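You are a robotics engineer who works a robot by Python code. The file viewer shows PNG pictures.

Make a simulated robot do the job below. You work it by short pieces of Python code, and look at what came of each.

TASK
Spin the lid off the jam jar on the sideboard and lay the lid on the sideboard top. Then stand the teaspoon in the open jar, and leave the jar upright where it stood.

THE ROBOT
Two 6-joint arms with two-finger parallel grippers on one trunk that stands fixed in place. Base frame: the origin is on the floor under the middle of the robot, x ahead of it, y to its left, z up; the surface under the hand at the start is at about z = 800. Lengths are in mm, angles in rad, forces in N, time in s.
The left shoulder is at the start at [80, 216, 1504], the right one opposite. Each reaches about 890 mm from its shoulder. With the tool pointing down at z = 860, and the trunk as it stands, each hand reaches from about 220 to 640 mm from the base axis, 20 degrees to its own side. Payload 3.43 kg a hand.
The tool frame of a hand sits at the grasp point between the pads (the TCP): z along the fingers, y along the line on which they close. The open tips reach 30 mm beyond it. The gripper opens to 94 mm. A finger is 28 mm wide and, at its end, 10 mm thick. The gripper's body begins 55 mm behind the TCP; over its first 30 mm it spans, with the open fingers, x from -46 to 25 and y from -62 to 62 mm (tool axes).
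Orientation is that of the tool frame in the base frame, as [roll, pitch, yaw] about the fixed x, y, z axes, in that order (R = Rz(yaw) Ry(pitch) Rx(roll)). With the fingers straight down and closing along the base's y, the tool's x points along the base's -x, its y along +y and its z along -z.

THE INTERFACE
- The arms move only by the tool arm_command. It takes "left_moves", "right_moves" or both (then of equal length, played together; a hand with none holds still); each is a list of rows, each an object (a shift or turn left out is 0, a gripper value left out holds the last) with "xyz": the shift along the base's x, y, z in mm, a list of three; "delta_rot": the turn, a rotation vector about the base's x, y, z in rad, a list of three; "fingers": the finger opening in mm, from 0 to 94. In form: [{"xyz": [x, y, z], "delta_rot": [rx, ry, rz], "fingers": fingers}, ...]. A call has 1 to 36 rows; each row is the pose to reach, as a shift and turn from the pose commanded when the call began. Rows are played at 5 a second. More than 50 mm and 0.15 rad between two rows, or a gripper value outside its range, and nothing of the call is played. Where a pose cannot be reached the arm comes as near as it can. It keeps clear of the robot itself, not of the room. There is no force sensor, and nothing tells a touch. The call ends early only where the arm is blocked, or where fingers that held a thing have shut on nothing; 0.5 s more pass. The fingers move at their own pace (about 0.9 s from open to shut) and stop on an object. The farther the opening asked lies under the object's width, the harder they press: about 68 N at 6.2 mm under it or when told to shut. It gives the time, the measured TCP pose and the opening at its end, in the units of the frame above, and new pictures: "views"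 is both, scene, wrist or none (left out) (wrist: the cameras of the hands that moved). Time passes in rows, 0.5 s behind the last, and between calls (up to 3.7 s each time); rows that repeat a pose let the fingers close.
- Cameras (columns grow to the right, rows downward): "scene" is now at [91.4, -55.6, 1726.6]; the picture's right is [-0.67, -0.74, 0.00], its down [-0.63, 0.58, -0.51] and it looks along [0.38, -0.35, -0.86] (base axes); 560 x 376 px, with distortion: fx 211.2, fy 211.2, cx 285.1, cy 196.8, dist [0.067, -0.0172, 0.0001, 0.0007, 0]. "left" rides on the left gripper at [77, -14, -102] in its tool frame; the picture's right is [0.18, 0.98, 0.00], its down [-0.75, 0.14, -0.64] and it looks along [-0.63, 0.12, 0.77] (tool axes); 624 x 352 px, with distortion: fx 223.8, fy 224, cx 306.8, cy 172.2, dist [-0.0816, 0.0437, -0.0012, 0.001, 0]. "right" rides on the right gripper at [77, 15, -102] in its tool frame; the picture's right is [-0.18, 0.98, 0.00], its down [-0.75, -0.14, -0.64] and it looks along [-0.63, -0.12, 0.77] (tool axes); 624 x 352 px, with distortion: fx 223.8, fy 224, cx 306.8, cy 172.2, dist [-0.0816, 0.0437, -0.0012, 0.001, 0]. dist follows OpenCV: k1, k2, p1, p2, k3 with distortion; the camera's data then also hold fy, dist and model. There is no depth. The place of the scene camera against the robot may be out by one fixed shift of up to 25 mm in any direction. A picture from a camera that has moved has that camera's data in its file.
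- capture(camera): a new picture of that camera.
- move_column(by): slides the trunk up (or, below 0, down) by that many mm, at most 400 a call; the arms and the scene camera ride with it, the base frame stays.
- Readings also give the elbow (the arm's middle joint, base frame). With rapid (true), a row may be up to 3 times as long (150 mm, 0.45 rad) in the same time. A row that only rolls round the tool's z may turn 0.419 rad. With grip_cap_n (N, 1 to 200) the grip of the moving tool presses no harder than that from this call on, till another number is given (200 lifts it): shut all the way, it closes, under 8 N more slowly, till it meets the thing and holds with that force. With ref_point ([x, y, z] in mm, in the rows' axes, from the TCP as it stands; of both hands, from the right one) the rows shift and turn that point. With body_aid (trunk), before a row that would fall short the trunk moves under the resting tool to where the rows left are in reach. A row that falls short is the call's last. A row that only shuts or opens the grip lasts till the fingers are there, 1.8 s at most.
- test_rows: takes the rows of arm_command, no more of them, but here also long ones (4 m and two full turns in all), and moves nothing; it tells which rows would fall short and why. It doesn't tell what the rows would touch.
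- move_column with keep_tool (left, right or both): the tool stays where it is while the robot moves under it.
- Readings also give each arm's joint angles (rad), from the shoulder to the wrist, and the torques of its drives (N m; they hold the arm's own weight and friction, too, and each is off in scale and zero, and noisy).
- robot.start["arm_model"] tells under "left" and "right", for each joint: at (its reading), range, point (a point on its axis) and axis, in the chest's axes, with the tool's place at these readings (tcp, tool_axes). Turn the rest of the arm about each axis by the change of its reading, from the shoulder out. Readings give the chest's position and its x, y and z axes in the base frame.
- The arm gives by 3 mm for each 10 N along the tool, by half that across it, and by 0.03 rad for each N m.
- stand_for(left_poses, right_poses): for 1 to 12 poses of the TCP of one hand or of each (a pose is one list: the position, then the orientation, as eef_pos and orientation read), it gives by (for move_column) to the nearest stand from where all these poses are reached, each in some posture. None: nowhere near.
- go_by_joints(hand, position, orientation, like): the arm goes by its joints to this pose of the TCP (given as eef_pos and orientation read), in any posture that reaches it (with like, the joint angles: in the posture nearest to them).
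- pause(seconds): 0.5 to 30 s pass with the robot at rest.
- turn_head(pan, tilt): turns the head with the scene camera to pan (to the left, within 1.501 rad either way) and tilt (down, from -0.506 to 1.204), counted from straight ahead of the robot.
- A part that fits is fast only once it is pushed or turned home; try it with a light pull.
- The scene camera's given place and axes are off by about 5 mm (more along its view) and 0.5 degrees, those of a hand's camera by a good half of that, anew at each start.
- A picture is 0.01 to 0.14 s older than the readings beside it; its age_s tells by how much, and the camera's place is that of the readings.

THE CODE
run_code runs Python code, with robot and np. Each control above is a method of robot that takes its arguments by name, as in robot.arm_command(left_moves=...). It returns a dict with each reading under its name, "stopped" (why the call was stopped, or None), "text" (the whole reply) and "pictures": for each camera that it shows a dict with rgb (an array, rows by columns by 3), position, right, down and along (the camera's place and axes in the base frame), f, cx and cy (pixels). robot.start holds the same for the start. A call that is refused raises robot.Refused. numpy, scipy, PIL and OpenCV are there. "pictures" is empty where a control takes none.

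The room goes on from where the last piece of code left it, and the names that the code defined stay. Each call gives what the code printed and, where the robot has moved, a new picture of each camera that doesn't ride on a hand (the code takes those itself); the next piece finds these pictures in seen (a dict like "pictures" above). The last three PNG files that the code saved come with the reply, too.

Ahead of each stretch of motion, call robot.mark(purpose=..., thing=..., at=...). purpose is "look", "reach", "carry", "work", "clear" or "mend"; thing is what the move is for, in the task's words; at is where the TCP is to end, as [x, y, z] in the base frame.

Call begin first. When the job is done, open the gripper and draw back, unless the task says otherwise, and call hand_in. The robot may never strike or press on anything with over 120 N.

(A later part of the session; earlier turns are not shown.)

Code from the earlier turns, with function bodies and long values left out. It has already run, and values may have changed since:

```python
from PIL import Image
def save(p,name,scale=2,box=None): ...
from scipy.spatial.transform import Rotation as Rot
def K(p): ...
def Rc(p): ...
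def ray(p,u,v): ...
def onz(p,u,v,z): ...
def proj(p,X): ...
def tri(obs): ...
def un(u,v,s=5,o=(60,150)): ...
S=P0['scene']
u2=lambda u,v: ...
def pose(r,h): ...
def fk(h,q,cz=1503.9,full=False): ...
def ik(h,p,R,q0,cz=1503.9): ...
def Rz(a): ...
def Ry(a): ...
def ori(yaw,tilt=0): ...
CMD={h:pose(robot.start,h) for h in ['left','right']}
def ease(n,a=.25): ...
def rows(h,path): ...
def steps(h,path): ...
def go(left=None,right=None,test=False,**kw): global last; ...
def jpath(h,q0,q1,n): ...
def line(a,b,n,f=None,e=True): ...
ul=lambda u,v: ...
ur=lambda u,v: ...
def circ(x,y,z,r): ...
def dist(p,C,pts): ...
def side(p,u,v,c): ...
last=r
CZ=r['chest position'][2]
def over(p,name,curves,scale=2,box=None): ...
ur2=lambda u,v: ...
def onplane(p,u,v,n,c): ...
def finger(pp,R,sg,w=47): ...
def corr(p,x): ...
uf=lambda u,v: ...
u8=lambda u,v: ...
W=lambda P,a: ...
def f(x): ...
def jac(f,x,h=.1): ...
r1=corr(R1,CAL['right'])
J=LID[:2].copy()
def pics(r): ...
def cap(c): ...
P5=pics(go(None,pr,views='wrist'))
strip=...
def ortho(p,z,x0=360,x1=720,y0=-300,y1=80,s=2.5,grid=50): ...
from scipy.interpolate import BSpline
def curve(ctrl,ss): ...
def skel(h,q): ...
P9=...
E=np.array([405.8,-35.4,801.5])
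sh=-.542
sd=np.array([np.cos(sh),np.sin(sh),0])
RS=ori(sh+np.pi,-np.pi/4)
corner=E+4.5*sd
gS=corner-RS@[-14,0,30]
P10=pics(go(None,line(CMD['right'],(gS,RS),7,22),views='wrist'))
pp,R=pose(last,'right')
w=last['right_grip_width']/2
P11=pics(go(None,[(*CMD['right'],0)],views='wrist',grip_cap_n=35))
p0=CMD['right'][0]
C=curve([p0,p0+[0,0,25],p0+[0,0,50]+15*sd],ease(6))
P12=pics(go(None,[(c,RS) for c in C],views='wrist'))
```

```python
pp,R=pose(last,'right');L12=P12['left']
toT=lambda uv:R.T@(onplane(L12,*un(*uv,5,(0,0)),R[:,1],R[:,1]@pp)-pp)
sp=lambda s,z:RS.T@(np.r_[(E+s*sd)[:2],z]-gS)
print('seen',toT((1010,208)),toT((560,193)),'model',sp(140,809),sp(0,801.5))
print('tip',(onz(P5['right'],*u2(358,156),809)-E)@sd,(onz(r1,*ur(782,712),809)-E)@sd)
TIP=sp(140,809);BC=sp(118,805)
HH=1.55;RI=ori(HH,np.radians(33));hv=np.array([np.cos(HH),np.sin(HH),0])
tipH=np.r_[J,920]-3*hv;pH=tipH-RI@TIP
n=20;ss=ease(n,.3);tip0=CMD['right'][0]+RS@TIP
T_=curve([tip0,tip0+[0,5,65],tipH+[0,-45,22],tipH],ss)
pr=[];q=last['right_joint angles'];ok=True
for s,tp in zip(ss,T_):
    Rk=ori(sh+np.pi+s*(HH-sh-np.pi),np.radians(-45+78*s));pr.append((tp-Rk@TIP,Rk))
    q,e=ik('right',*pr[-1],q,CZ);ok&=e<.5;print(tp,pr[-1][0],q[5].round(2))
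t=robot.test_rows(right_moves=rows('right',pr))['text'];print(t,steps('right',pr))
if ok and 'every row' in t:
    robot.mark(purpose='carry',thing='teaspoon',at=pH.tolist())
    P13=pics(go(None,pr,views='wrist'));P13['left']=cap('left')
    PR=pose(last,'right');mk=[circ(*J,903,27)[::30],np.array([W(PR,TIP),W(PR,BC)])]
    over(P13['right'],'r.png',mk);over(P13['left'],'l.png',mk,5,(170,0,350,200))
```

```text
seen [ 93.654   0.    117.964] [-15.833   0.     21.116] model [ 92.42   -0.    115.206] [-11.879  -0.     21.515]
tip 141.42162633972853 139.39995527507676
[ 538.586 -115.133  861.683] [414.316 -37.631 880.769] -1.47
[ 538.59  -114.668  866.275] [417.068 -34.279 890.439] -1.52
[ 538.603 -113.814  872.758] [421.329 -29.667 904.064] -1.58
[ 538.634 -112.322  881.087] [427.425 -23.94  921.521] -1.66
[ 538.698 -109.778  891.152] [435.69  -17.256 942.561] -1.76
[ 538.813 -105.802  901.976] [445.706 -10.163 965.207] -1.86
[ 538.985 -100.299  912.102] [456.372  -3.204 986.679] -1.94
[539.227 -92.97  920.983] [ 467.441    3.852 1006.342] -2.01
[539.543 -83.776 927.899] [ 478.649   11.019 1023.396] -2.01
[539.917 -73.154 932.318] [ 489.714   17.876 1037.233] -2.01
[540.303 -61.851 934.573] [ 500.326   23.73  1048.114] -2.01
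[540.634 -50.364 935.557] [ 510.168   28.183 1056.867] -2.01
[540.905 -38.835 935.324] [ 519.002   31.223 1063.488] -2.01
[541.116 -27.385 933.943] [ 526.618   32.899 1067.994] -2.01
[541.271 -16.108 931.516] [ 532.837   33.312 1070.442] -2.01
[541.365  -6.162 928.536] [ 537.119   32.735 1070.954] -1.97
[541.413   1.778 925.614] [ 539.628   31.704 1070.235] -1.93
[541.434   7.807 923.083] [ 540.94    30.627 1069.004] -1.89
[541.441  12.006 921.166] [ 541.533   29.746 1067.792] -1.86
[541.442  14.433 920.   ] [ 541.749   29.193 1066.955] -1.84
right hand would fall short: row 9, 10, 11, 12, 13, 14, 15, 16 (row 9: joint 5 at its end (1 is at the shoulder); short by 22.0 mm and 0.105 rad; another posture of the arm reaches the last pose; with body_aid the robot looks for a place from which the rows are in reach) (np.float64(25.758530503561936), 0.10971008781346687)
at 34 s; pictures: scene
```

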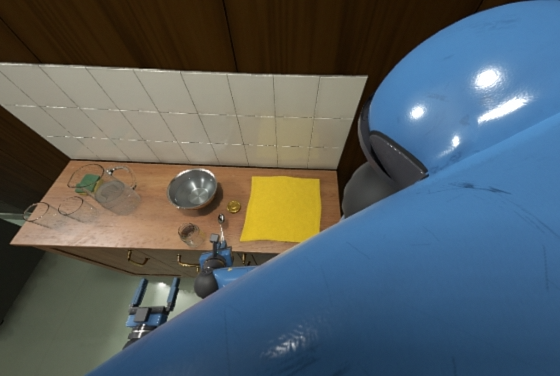

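```python
def jar_clear(p,R):
    t=np.linspace(0,1,30)[:,None];pts=np.vstack([(sp(0,801.5)+t*(TIP-sp(0,801.5)))@R.T+p,finger(p,R,1,14),finger(p,R,-1,14)])
    r=np.linalg.norm(pts[:,:2]-J,axis=1)
    return min(np.hypot(np.maximum(r-37,0),np.maximum(pts[:,2]-878,0)).min(),np.hypot(np.maximum(r-29,0),np.maximum(pts[:,2]-904,0)).min())
n=22;ss=ease(n,.3)
ctrl=np.array([[*tip0,0],[*(tip0+[-5,0,3]),.3],[530,-95,865,.62],[537,-50,915,.88],[541,-10,932,.98],[*tipH,1]])
k=3;B=BSpline(np.r_[[0]*k,np.linspace(0,1,len(ctrl)-k+1),[1]*k],ctrl,k)
def at(u):
    c=B(u);s=c[3];Rk=ori(sh+np.pi+s*(HH-sh-np.pi),np.radians(-45+78*s));return c[:3]-Rk@TIP,Rk
us=np.linspace(0,1,300);Ps=[at(u) for u in us]
d=np.r_[0,np.cumsum([np.hypot(np.linalg.norm(a[0]-b[0]),150*Rot.from_matrix(a[1]@b[1].T).magnitude()) for a,b in zip(Ps,Ps[1:])])]
pr=[at(np.interp(s*d[-1],d,us)) for s in ss]
q=last['right_joint angles'];ok=True
for p,Rk in pr:
    q,e=ik('right',p,Rk,q,CZ);c=jar_clear(p,Rk);ok&=(e<.5)&(c>14)&(q[5]>-1.99);print(p+Rk@TIP,p,q[5].round(2),round(c))
t=robot.test_rows(right_moves=rows('right',pr))['text'];print(ok,t,steps('right',pr))
if ok and 'every row' in t:
    robot.mark(purpose='carry',thing='teaspoon',at=pH.tolist())
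    P13=pics(go(None,pr,views='wrist'));P13['left']=cap('left')
    PR=pose(last,'right');mk=[circ(*J,903,27)[::30],np.array([W(PR,TIP),W(PR,BC)])]
    over(P13['right'],'r.png',mk);over(P13['left'],'l.png',mk,5,(170,0,350,200))
```

```text
[ 538.361 -115.35   859.135] [413.945 -38.014 877.938] -1.46 74
[ 537.99  -115.307  859.36 ] [415.973 -35.408 882.639] -1.49 72
[ 537.476 -115.176  859.677] [419.099 -31.933 889.199] -1.54 68
[ 536.827 -114.876  860.093] [423.574 -27.794 897.567] -1.59 64
[ 536.055 -114.289  860.624] [429.673 -23.277 907.676] -1.65 59
[ 535.18  -113.233  861.31 ] [437.658 -18.757 919.427] -1.72 55
[ 534.345 -111.687  862.117] [446.477 -15.1   931.139] -1.78 51
[ 533.586 -109.569  863.11 ] [455.821 -12.381 942.614] -1.84 45
[ 532.928 -106.761  864.403] [465.502 -10.538 953.895] -1.88 42
[ 532.414 -103.125  866.177] [475.324  -9.46  965.079] -1.92 42
[532.101 -98.53  868.7  ] [485.086  -8.992 976.341] -1.95 43
[532.056 -92.92  872.346] [494.577  -8.983 987.948] -1.98 43
[532.343 -86.353 877.485] [ 503.593   -9.321 1000.177] -1.99 43
[532.989 -78.679 884.227] [ 511.991   -9.672 1013.111] -2.0 44
[534.015 -69.578 892.545] [ 519.675   -9.538 1026.722] -2.01 43
[535.42  -58.559 902.251] [ 526.577   -8.283 1040.844] -2.0 41
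[537.132 -45.061 912.631] [ 532.535   -5.115 1054.748] -1.99 34
[538.773 -30.301 921.017] [ 536.839    0.286 1065.497] -1.96 25
[540.15  -14.347 925.466] [ 539.65     8.51  1071.381] -1.93 22
[540.98   -0.173 924.96 ] [ 541.049   17.818 1071.555] -1.89 21
[541.324   9.281 922.257] [ 541.573   24.988 1069.115] -1.86 18
[541.442  14.433 920.   ] [ 541.749   29.193 1066.955] -1.84 16
False every row is in reach (np.float64(15.768030415971543), 0.10460660140296774)
at 34 s; pictures: scene
```

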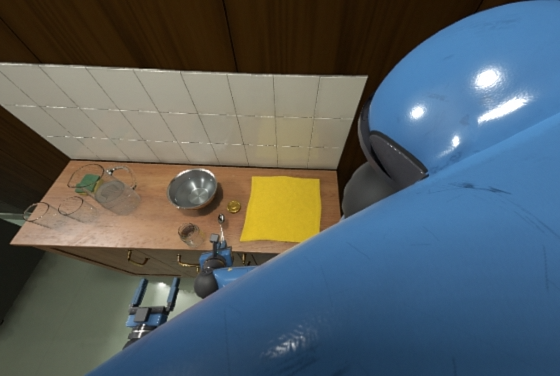

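```python
ctrl=np.array([[*tip0,0],[*(tip0+[-5,0,0]),.3],[530,-92,856,.68],[537,-50,912,.95],[541,-10,932,1],[*tipH,1]])
B=BSpline(np.r_[[0]*k,np.linspace(0,1,len(ctrl)-k+1),[1]*k],ctrl,k)
Ps=[at(u) for u in us]
d=np.r_[0,np.cumsum([np.hypot(np.linalg.norm(a[0]-b[0]),150*Rot.from_matrix(a[1]@b[1].T).magnitude()) for a,b in zip(Ps,Ps[1:])])]
pr=[at(np.interp(s*d[-1],d,us)) for s in ss]
q=last['right_joint angles'];ok=True;log=[]
for p,Rk in pr:
    q,e=ik('right',p,Rk,q,CZ);c=jar_clear(p,Rk);ok&=(e<.5)&(c>14)&(q[5]>-1.99);log.append((q[5],c))
t=robot.test_rows(right_moves=rows('right',pr))['text'];print(ok,t,steps('right',pr),np.min(log,0))
if ok and 'every row' in t:
    robot.mark(purpose='carry',thing='teaspoon',at=pH.tolist())
    P13=pics(go(None,pr,views='wrist'));P13['left']=cap('left')
    PR=pose(last,'right');mk=[circ(*J,903,27)[::30],np.array([W(PR,TIP),W(PR,BC)])]
    over(P13['right'],'r.png',mk);over(P13['left'],'l.png',mk,5,(170,0,350,200))
```

```text
True every row is in reach (np.float64(16.657622360868196), 0.11226719231312898) [-1.977 16.   ]
t: 38.9
left_eef_pos: [441.5, 186.1, 865.5]
left_orientation: [3.136, 1.489, 2.415]
left_grip_width: 94.0
left_joint angles: [0.473, -0.185, 0.0, 1.262, -1.463, 1.199, 1.072]
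left_joint torques: [-0.11, 5.35, -0.87, 4.54, 1.25, 0.25, 0.03]
left_elbow: [51.7, 202.3, 1069.0]
right_eef_pos: [542.1, 29.7, 1064.5]
right_orientation: [-3.141, 0.58, -1.587]
right_grip_width: 8.1
right_joint angles: [-0.281, 0.426, 0.0, 1.655, 0.574, -1.841, -1.049]
right_joint torques: [1.75, 15.51, 3.08, 6.97, 0.58, 0.26, -0.02]
right_elbow: [255.6, -164.3, 1116.9]
right joints allow a turn about the tool's z of: [4.014, -1.92]
trunk travel left (down, up): [-761.0, 79.0]
chest position: [0.3, 0.2, 1429.7]
chest axes: [[1.0, 0.0, -0.0003], [0.0, 1.0, -0.0001], [0.0003, 0.0001, 1.0]]
head pan, tilt: [-0.74, 1.03]
at 39 s; pictures: scene, r.png, l.png
```

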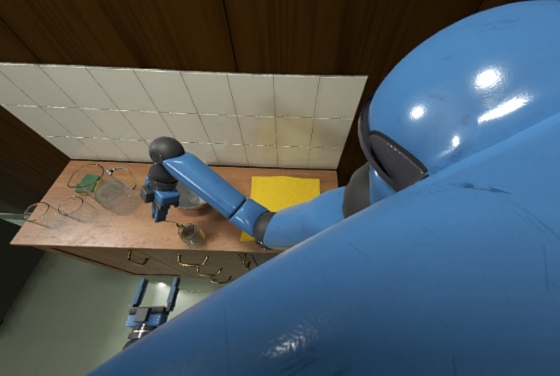

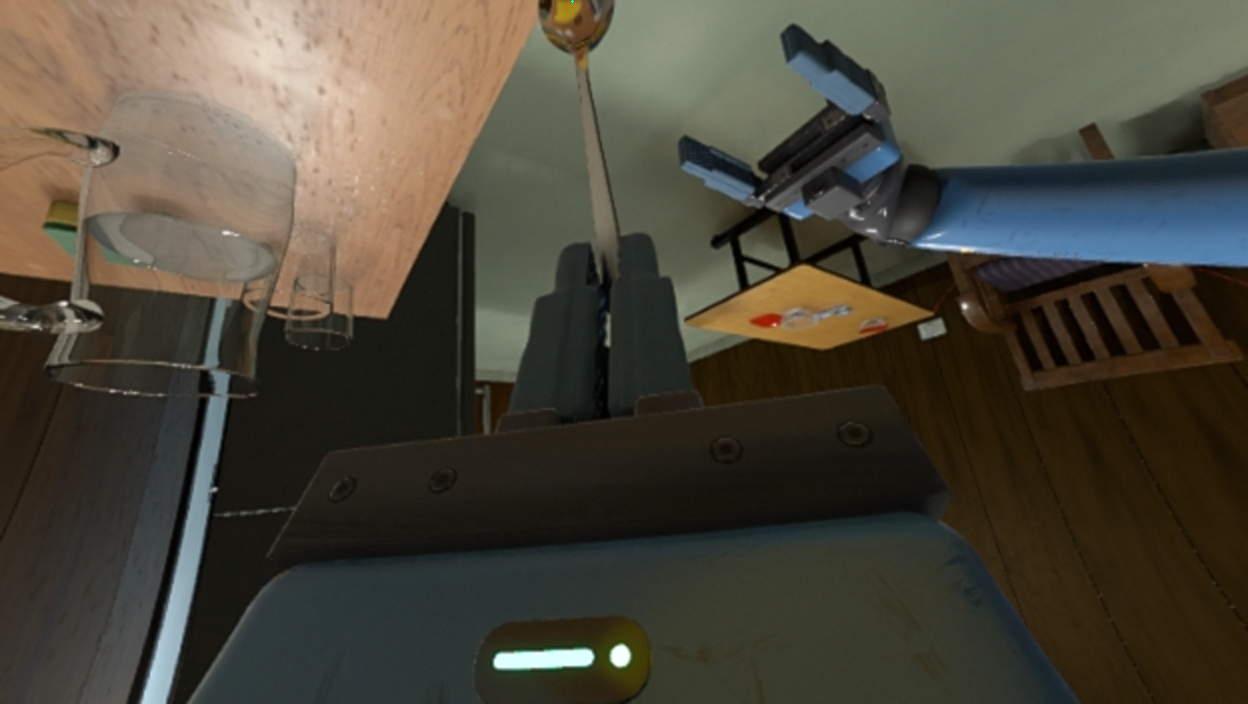

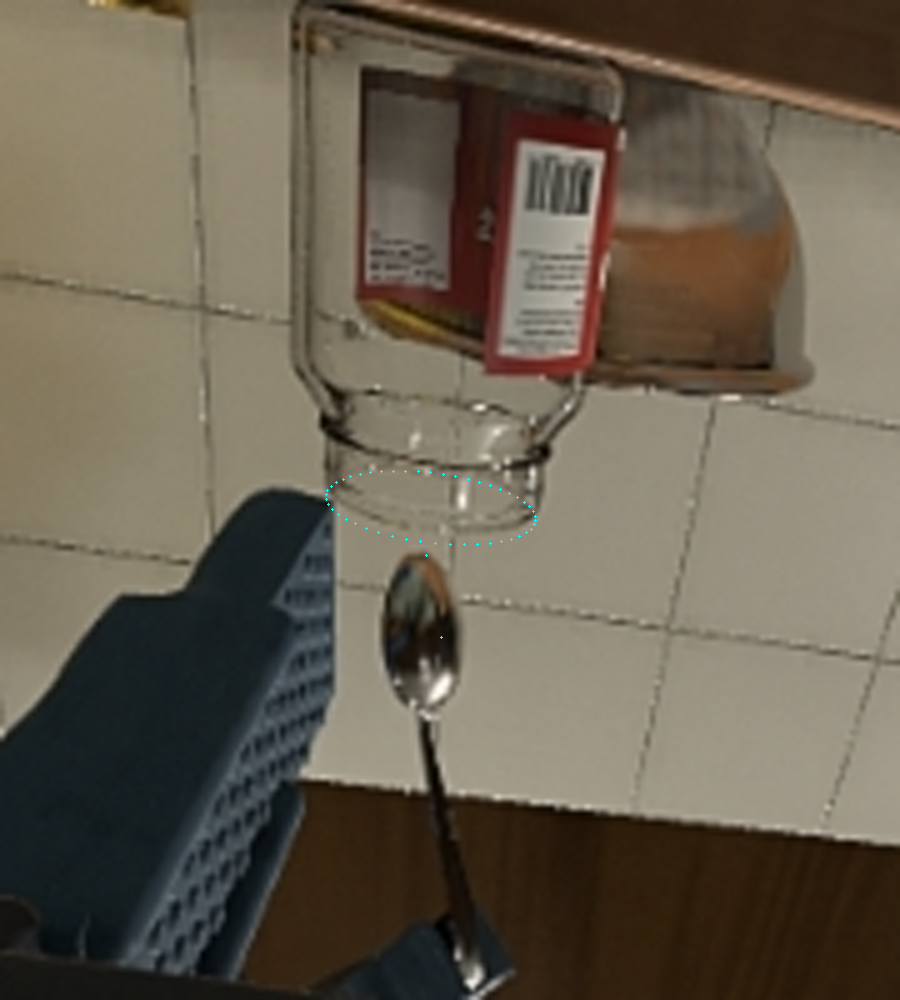

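```python
L13=P13['left'];u5=lambda u,v:un(u,v,5,(170,0))
print('neck',PR[1].T@(tri([(L13,*u5(427,713)),(P13['right'],*u2(581,54))])[0]-PR[0]),sp(93.3,811))
tp=onplane(L13,*u5(415,553),PR[1][:,1],PR[1][:,1]@PR[0]+1.5);print(tp,W(PR,TIP));TIP2=PR[1].T@(tp-PR[0])
tipF=np.r_[J+[.5,0],809]-6*hv;pF=tipF-RI@TIP2;p0=CMD['right'][0]
C=curve([p0,np.r_[J+[.5,0],893]-2*hv-RI@TIP2,np.r_[J+[.5,0],850]-4*hv-RI@TIP2,pF],ease(12,.35))
print(pF)
robot.mark(purpose='carry',thing='teaspoon',at=pF.tolist())
P14=pics(go(None,[(c,RI) for c in C],views='wrist'));P14['left']=cap('left')
PR=pose(last,'right');mk=[np.array([W(PR,TIP2)]),circ(*J,804,30)[::60]]
over(P14['right'],'r.png',[]);over(P14['left'],'l.png',mk,7,(190,0,330,150))
```

```text
neck [60.434  1.562 81.457] [60.812 -0.    80.77 ]
[540.394  12.832 917.722] [541.939  15.531 917.486]
[543.743  28.886 955.708]
t: 41.7
left_eef_pos: [441.5, 186.1, 865.5]
left_orientation: [3.136, 1.489, 2.413]
left_grip_width: 94.0
left_joint angles: [0.473, -0.185, 0.0, 1.262, -1.463, 1.199, 1.072]
left_joint torques: [-0.08, 5.05, -0.86, 4.62, 1.25, 0.23, 0.06]
left_elbow: [51.7, 202.3, 1069.0]
right_eef_pos: [542.3, 28.3, 954.4]
right_orientation: [-3.138, 0.575, -1.588]
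right_grip_width: 8.1
right_joint angles: [-0.281, 0.354, 0.0, 1.41, 0.546, -1.571, -1.215]
right_joint torques: [1.47, 14.32, 3.04, 7.55, 0.6, 0.19, 0.03]
right_elbow: [233.8, -171.8, 1101.7]
right joints allow a turn about the tool's z of: [4.189, -1.745]
trunk travel left (down, up): [-761.0, 79.0]
chest position: [0.2, 0.2, 1429.7]
chest axes: [[1.0, 0.0, -0.0002], [0.0, 1.0, 0.0], [0.0002, 0.0, 1.0]]
head pan, tilt: [-0.74, 1.03]
at 42 s; pictures: scene, r.png, l.png
```

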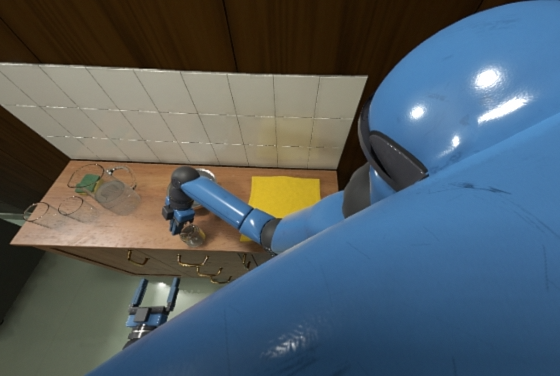

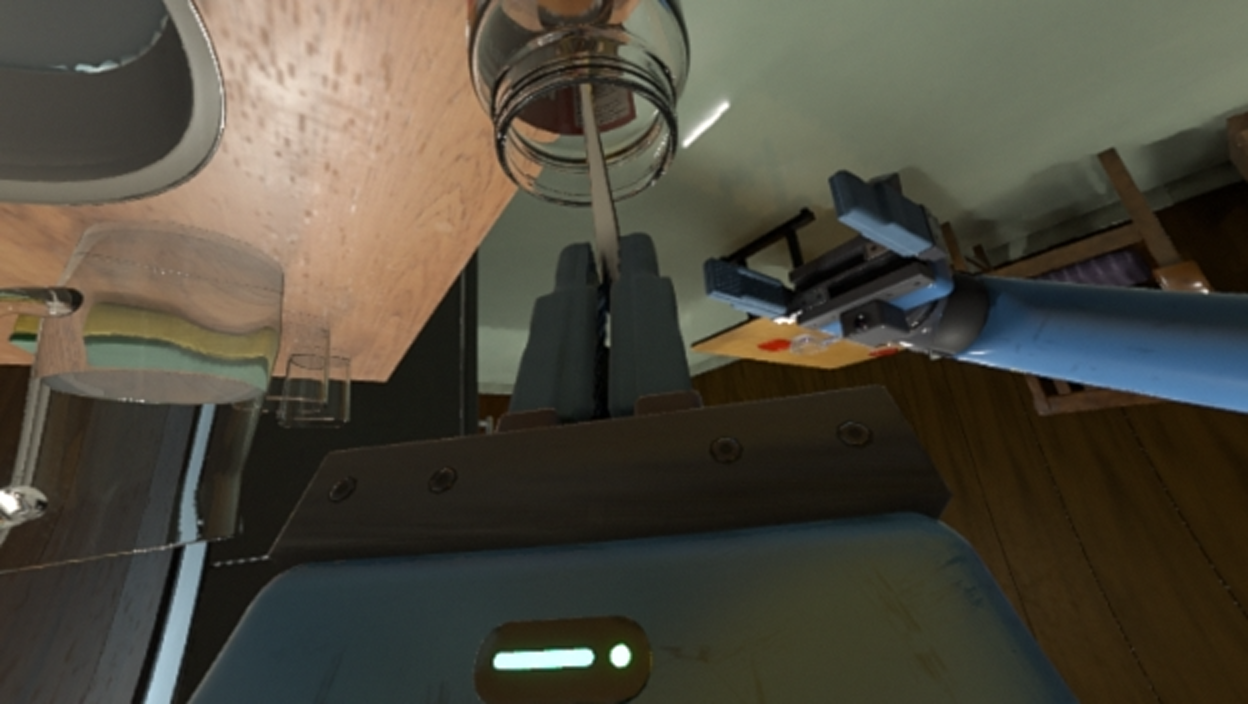

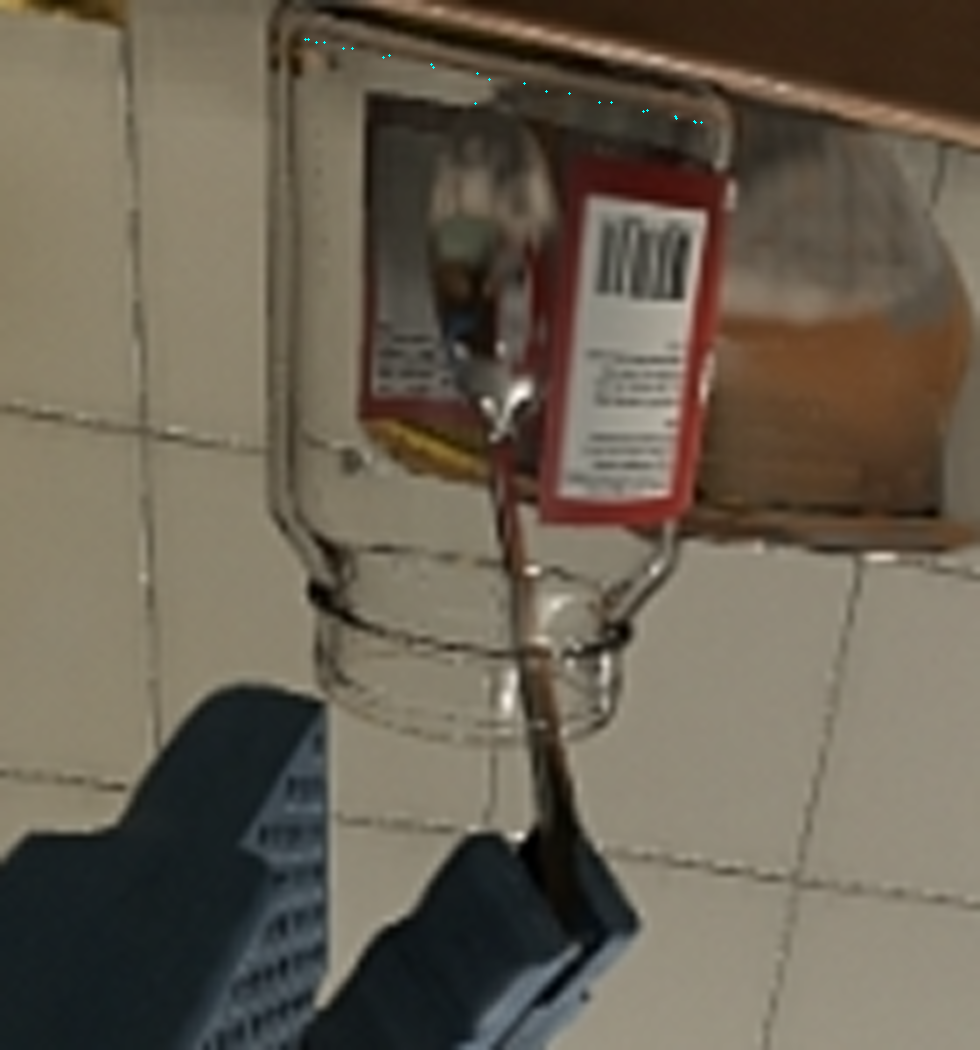

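```python
p1=pF+[0,1,-3.5]
robot.mark(purpose='carry',thing='teaspoon',at=p1.tolist())
r=robot.arm_command(right_moves=rows('right',line(CMD['right'],(p1,RI),2)));CMD['right']=(p1,RI);print(r['stopped'],r['right_eef_pos'])
robot.mark(purpose='clear',thing='teaspoon',at=p1.tolist())
P15=pics(go(None,[(p1,RI,40)],views='wrist'));P15['left']=cap('left')
over(P15['right'],'r.png',[]);over(P15['left'],'l.png',[],6,(170,0,350,150))
```

```text
None [544.3, 30.3, 952.3]
t: 43.3
left_eef_pos: [441.4, 186.2, 865.5]
left_orientation: [3.135, 1.489, 2.413]
left_grip_width: 94.0
left_joint angles: [0.473, -0.185, 0.0, 1.262, -1.463, 1.199, 1.072]
left_joint torques: [-0.53, 5.15, -0.67, 4.48, 1.3, 0.26, 0.07]
left_elbow: [51.7, 202.3, 1069.0]
right_eef_pos: [544.5, 30.5, 952.0]
right_orientation: [-3.138, 0.575, -1.587]
right_grip_width: 40.2
right_joint angles: [-0.284, 0.356, 0.0, 1.4, 0.545, -1.562, -1.218]
right_joint torques: [1.69, 14.79, 2.91, 7.22, 0.65, 0.14, -0.02]
right_elbow: [234.4, -172.4, 1104.4]
right joints allow a turn about the tool's z of: [4.189, -1.745]
trunk travel left (down, up): [-761.0, 79.0]
chest position: [0.2, 0.2, 1429.7]
chest axes: [[1.0, 0.0, -0.0002], [0.0, 1.0, -0.0001], [0.0002, 0.0001, 1.0]]
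head pan, tilt: [-0.74, 1.03]
at 43 s; pictures: scene, r.png, l.png
```

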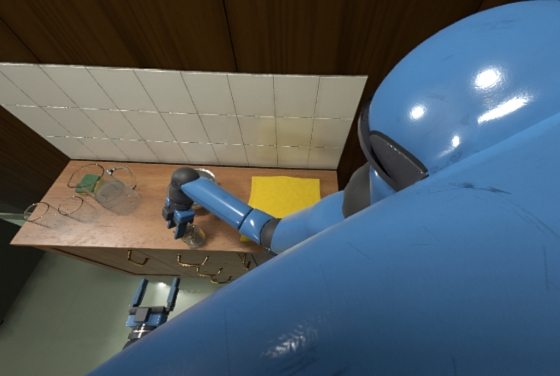

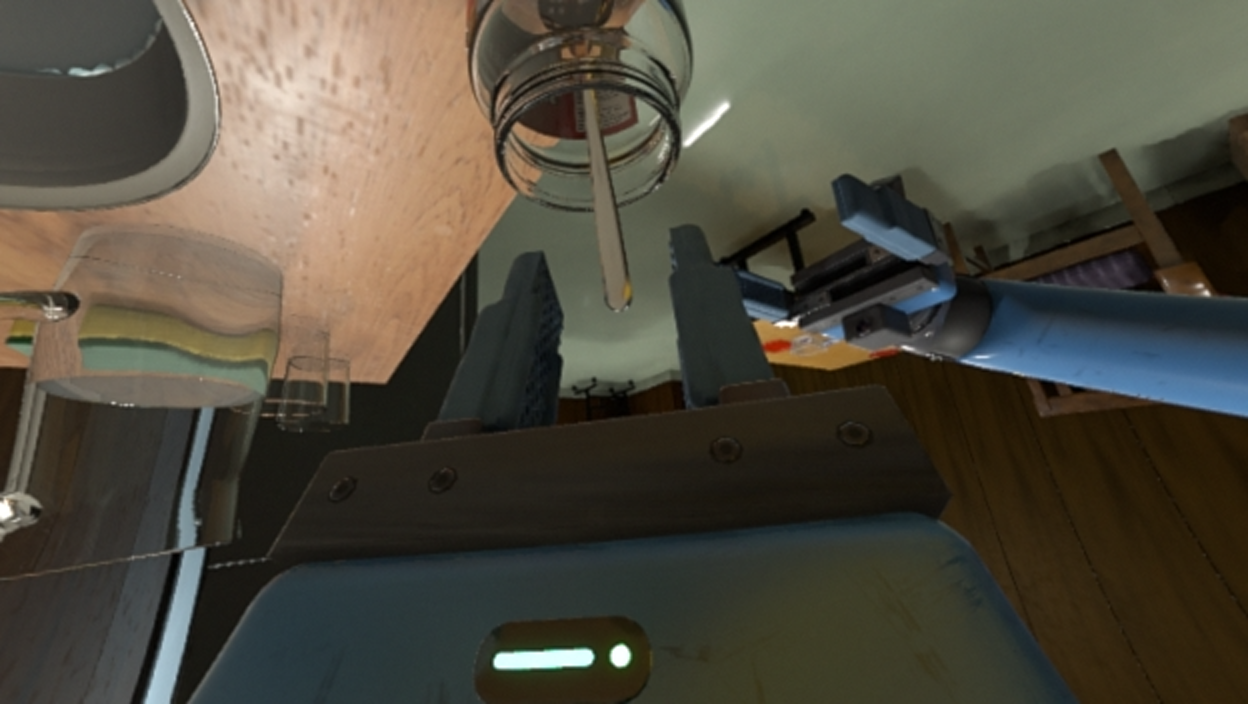

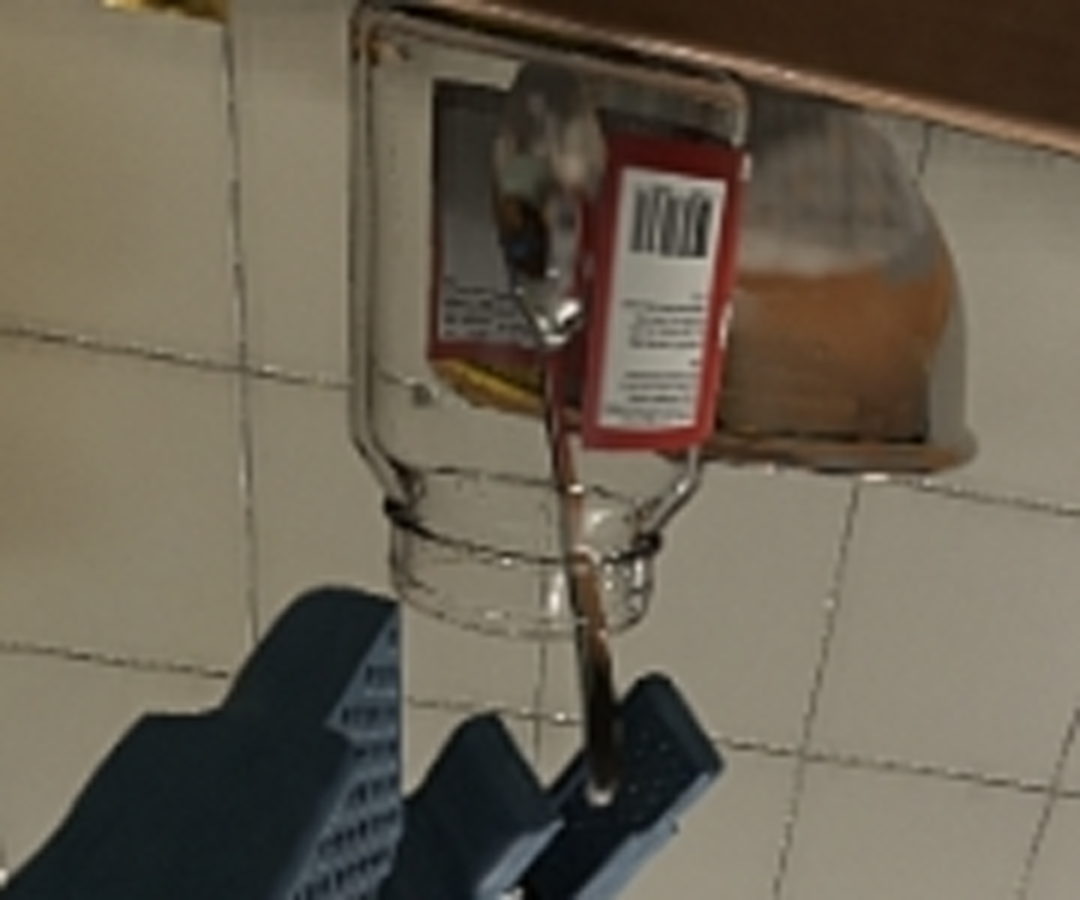

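```python
p2=np.array([520,-95,1040.])
C=curve([p1,p1-70*RI[:,2],p2],ease(9,.35));pr=[(c,RI,94) for c in C]
t=robot.test_rows(right_moves=rows('right',pr))['text'];print(t)
if 'every row' in t:
    robot.mark(purpose='clear',thing='teaspoon',at=p2.tolist())
    P16=pics(go(None,pr,views='both'));P16['left']=cap('left')
    over(P16['right'],'r.png',[circ(*J,800,36)[::30]]);strip([P9['left'],P16['left']],'l.png',(170,0,350,150),4)
    Image.fromarray(np.hstack([ortho(p,802,350,1250,-500,500,.8,200) for p in (S,P16['scene'])])).save('s.png')
```

```text
every row is in reach
t: 45.6
left_eef_pos: [441.5, 186.1, 865.5]
left_orientation: [3.135, 1.489, 2.413]
left_grip_width: 94.0
left_joint angles: [0.473, -0.185, 0.0, 1.262, -1.463, 1.199, 1.072]
left_joint torques: [-0.77, 5.06, -0.67, 4.7, 1.3, 0.18, 0.03]
left_elbow: [51.7, 202.3, 1069.0]
right_eef_pos: [519.5, -96.4, 1039.2]
right_orientation: [-3.137, 0.575, -1.587]
right_grip_width: 93.8
right_joint angles: [-0.021, 0.293, 0.0, 1.773, 0.627, -1.957, -1.257]
right_joint torques: [2.27, 13.26, 3.22, 6.25, 0.54, 0.09, -0.02]
right_elbow: [220.0, -213.1, 1093.5]
right joints allow a turn about the tool's z of: [4.189, -1.745]
trunk travel left (down, up): [-761.0, 79.0]
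chest position: [0.2, 0.1, 1429.7]
chest axes: [[1.0, 0.0, -0.0002], [0.0, 1.0, 0.0], [0.0002, 0.0, 1.0]]
head pan, tilt: [-0.74, 1.03]
at 46 s; pictures: scene, r.png, l.png, s.png
```

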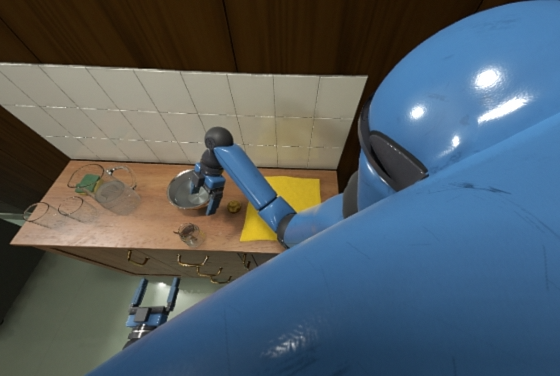

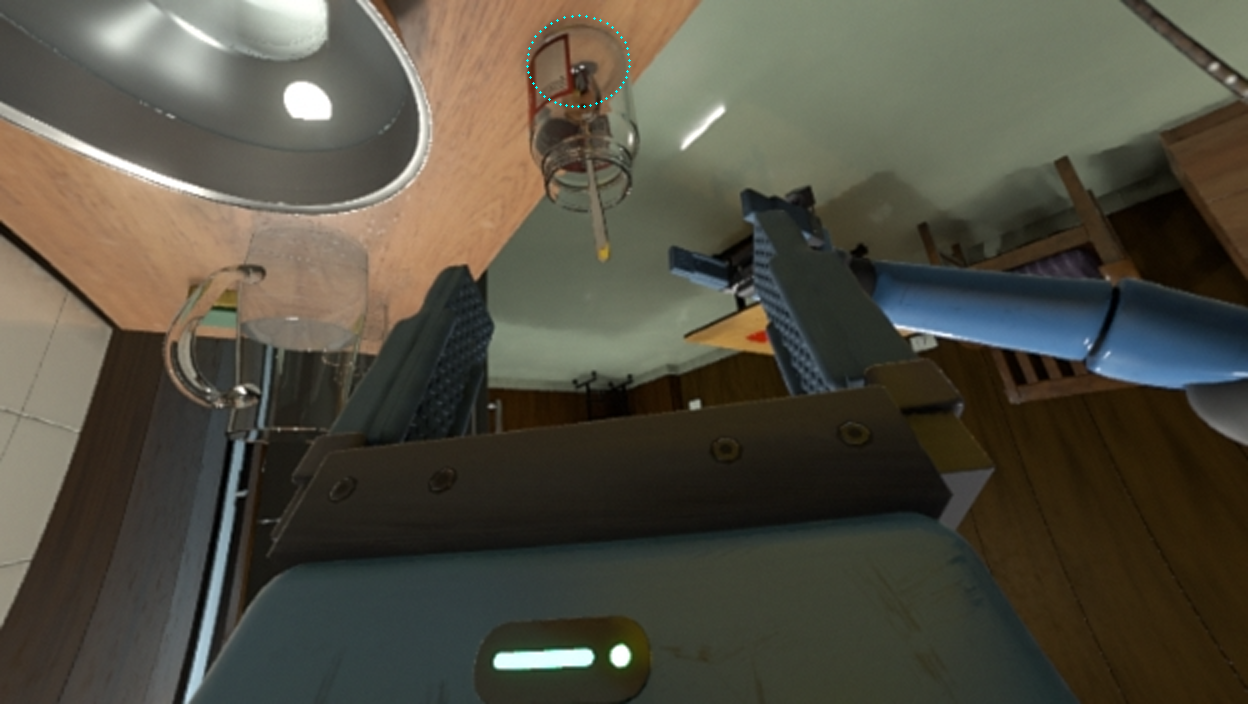

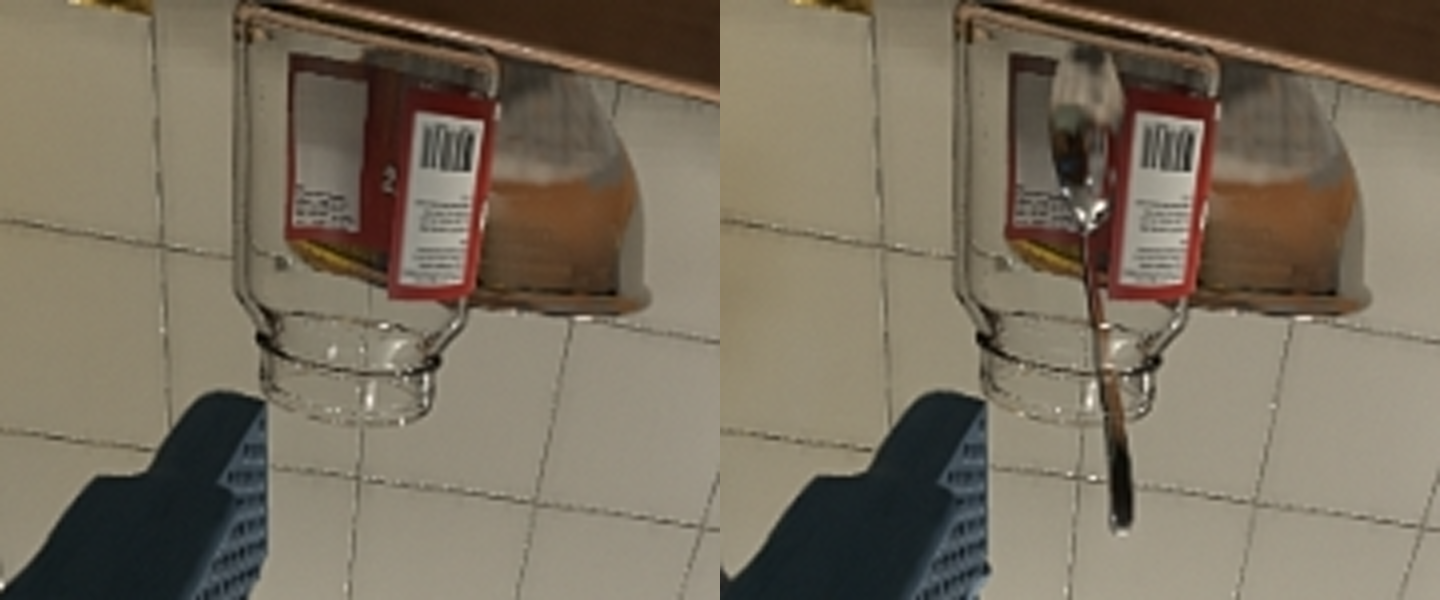

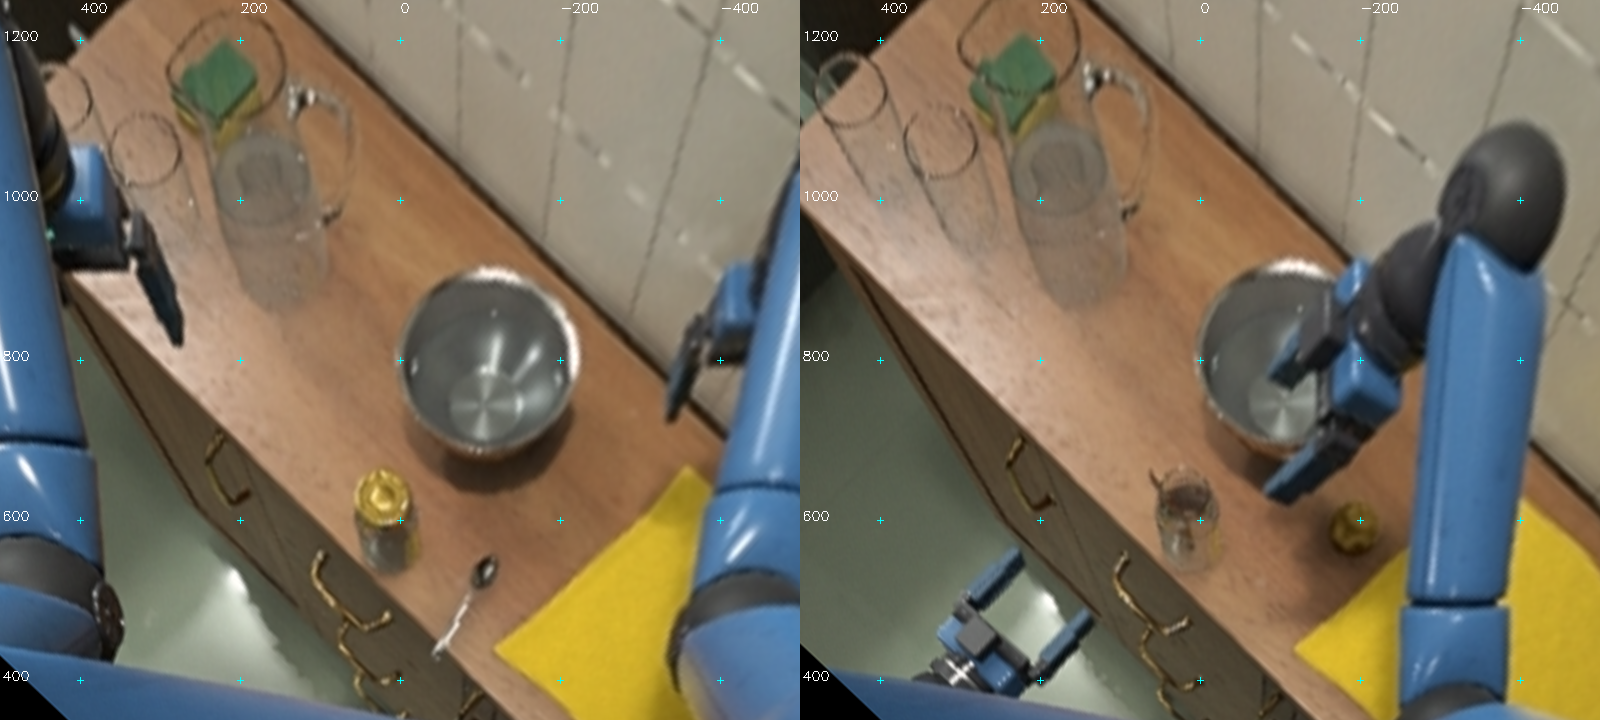

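Request:
hand_in()

```text
Handed in.
```

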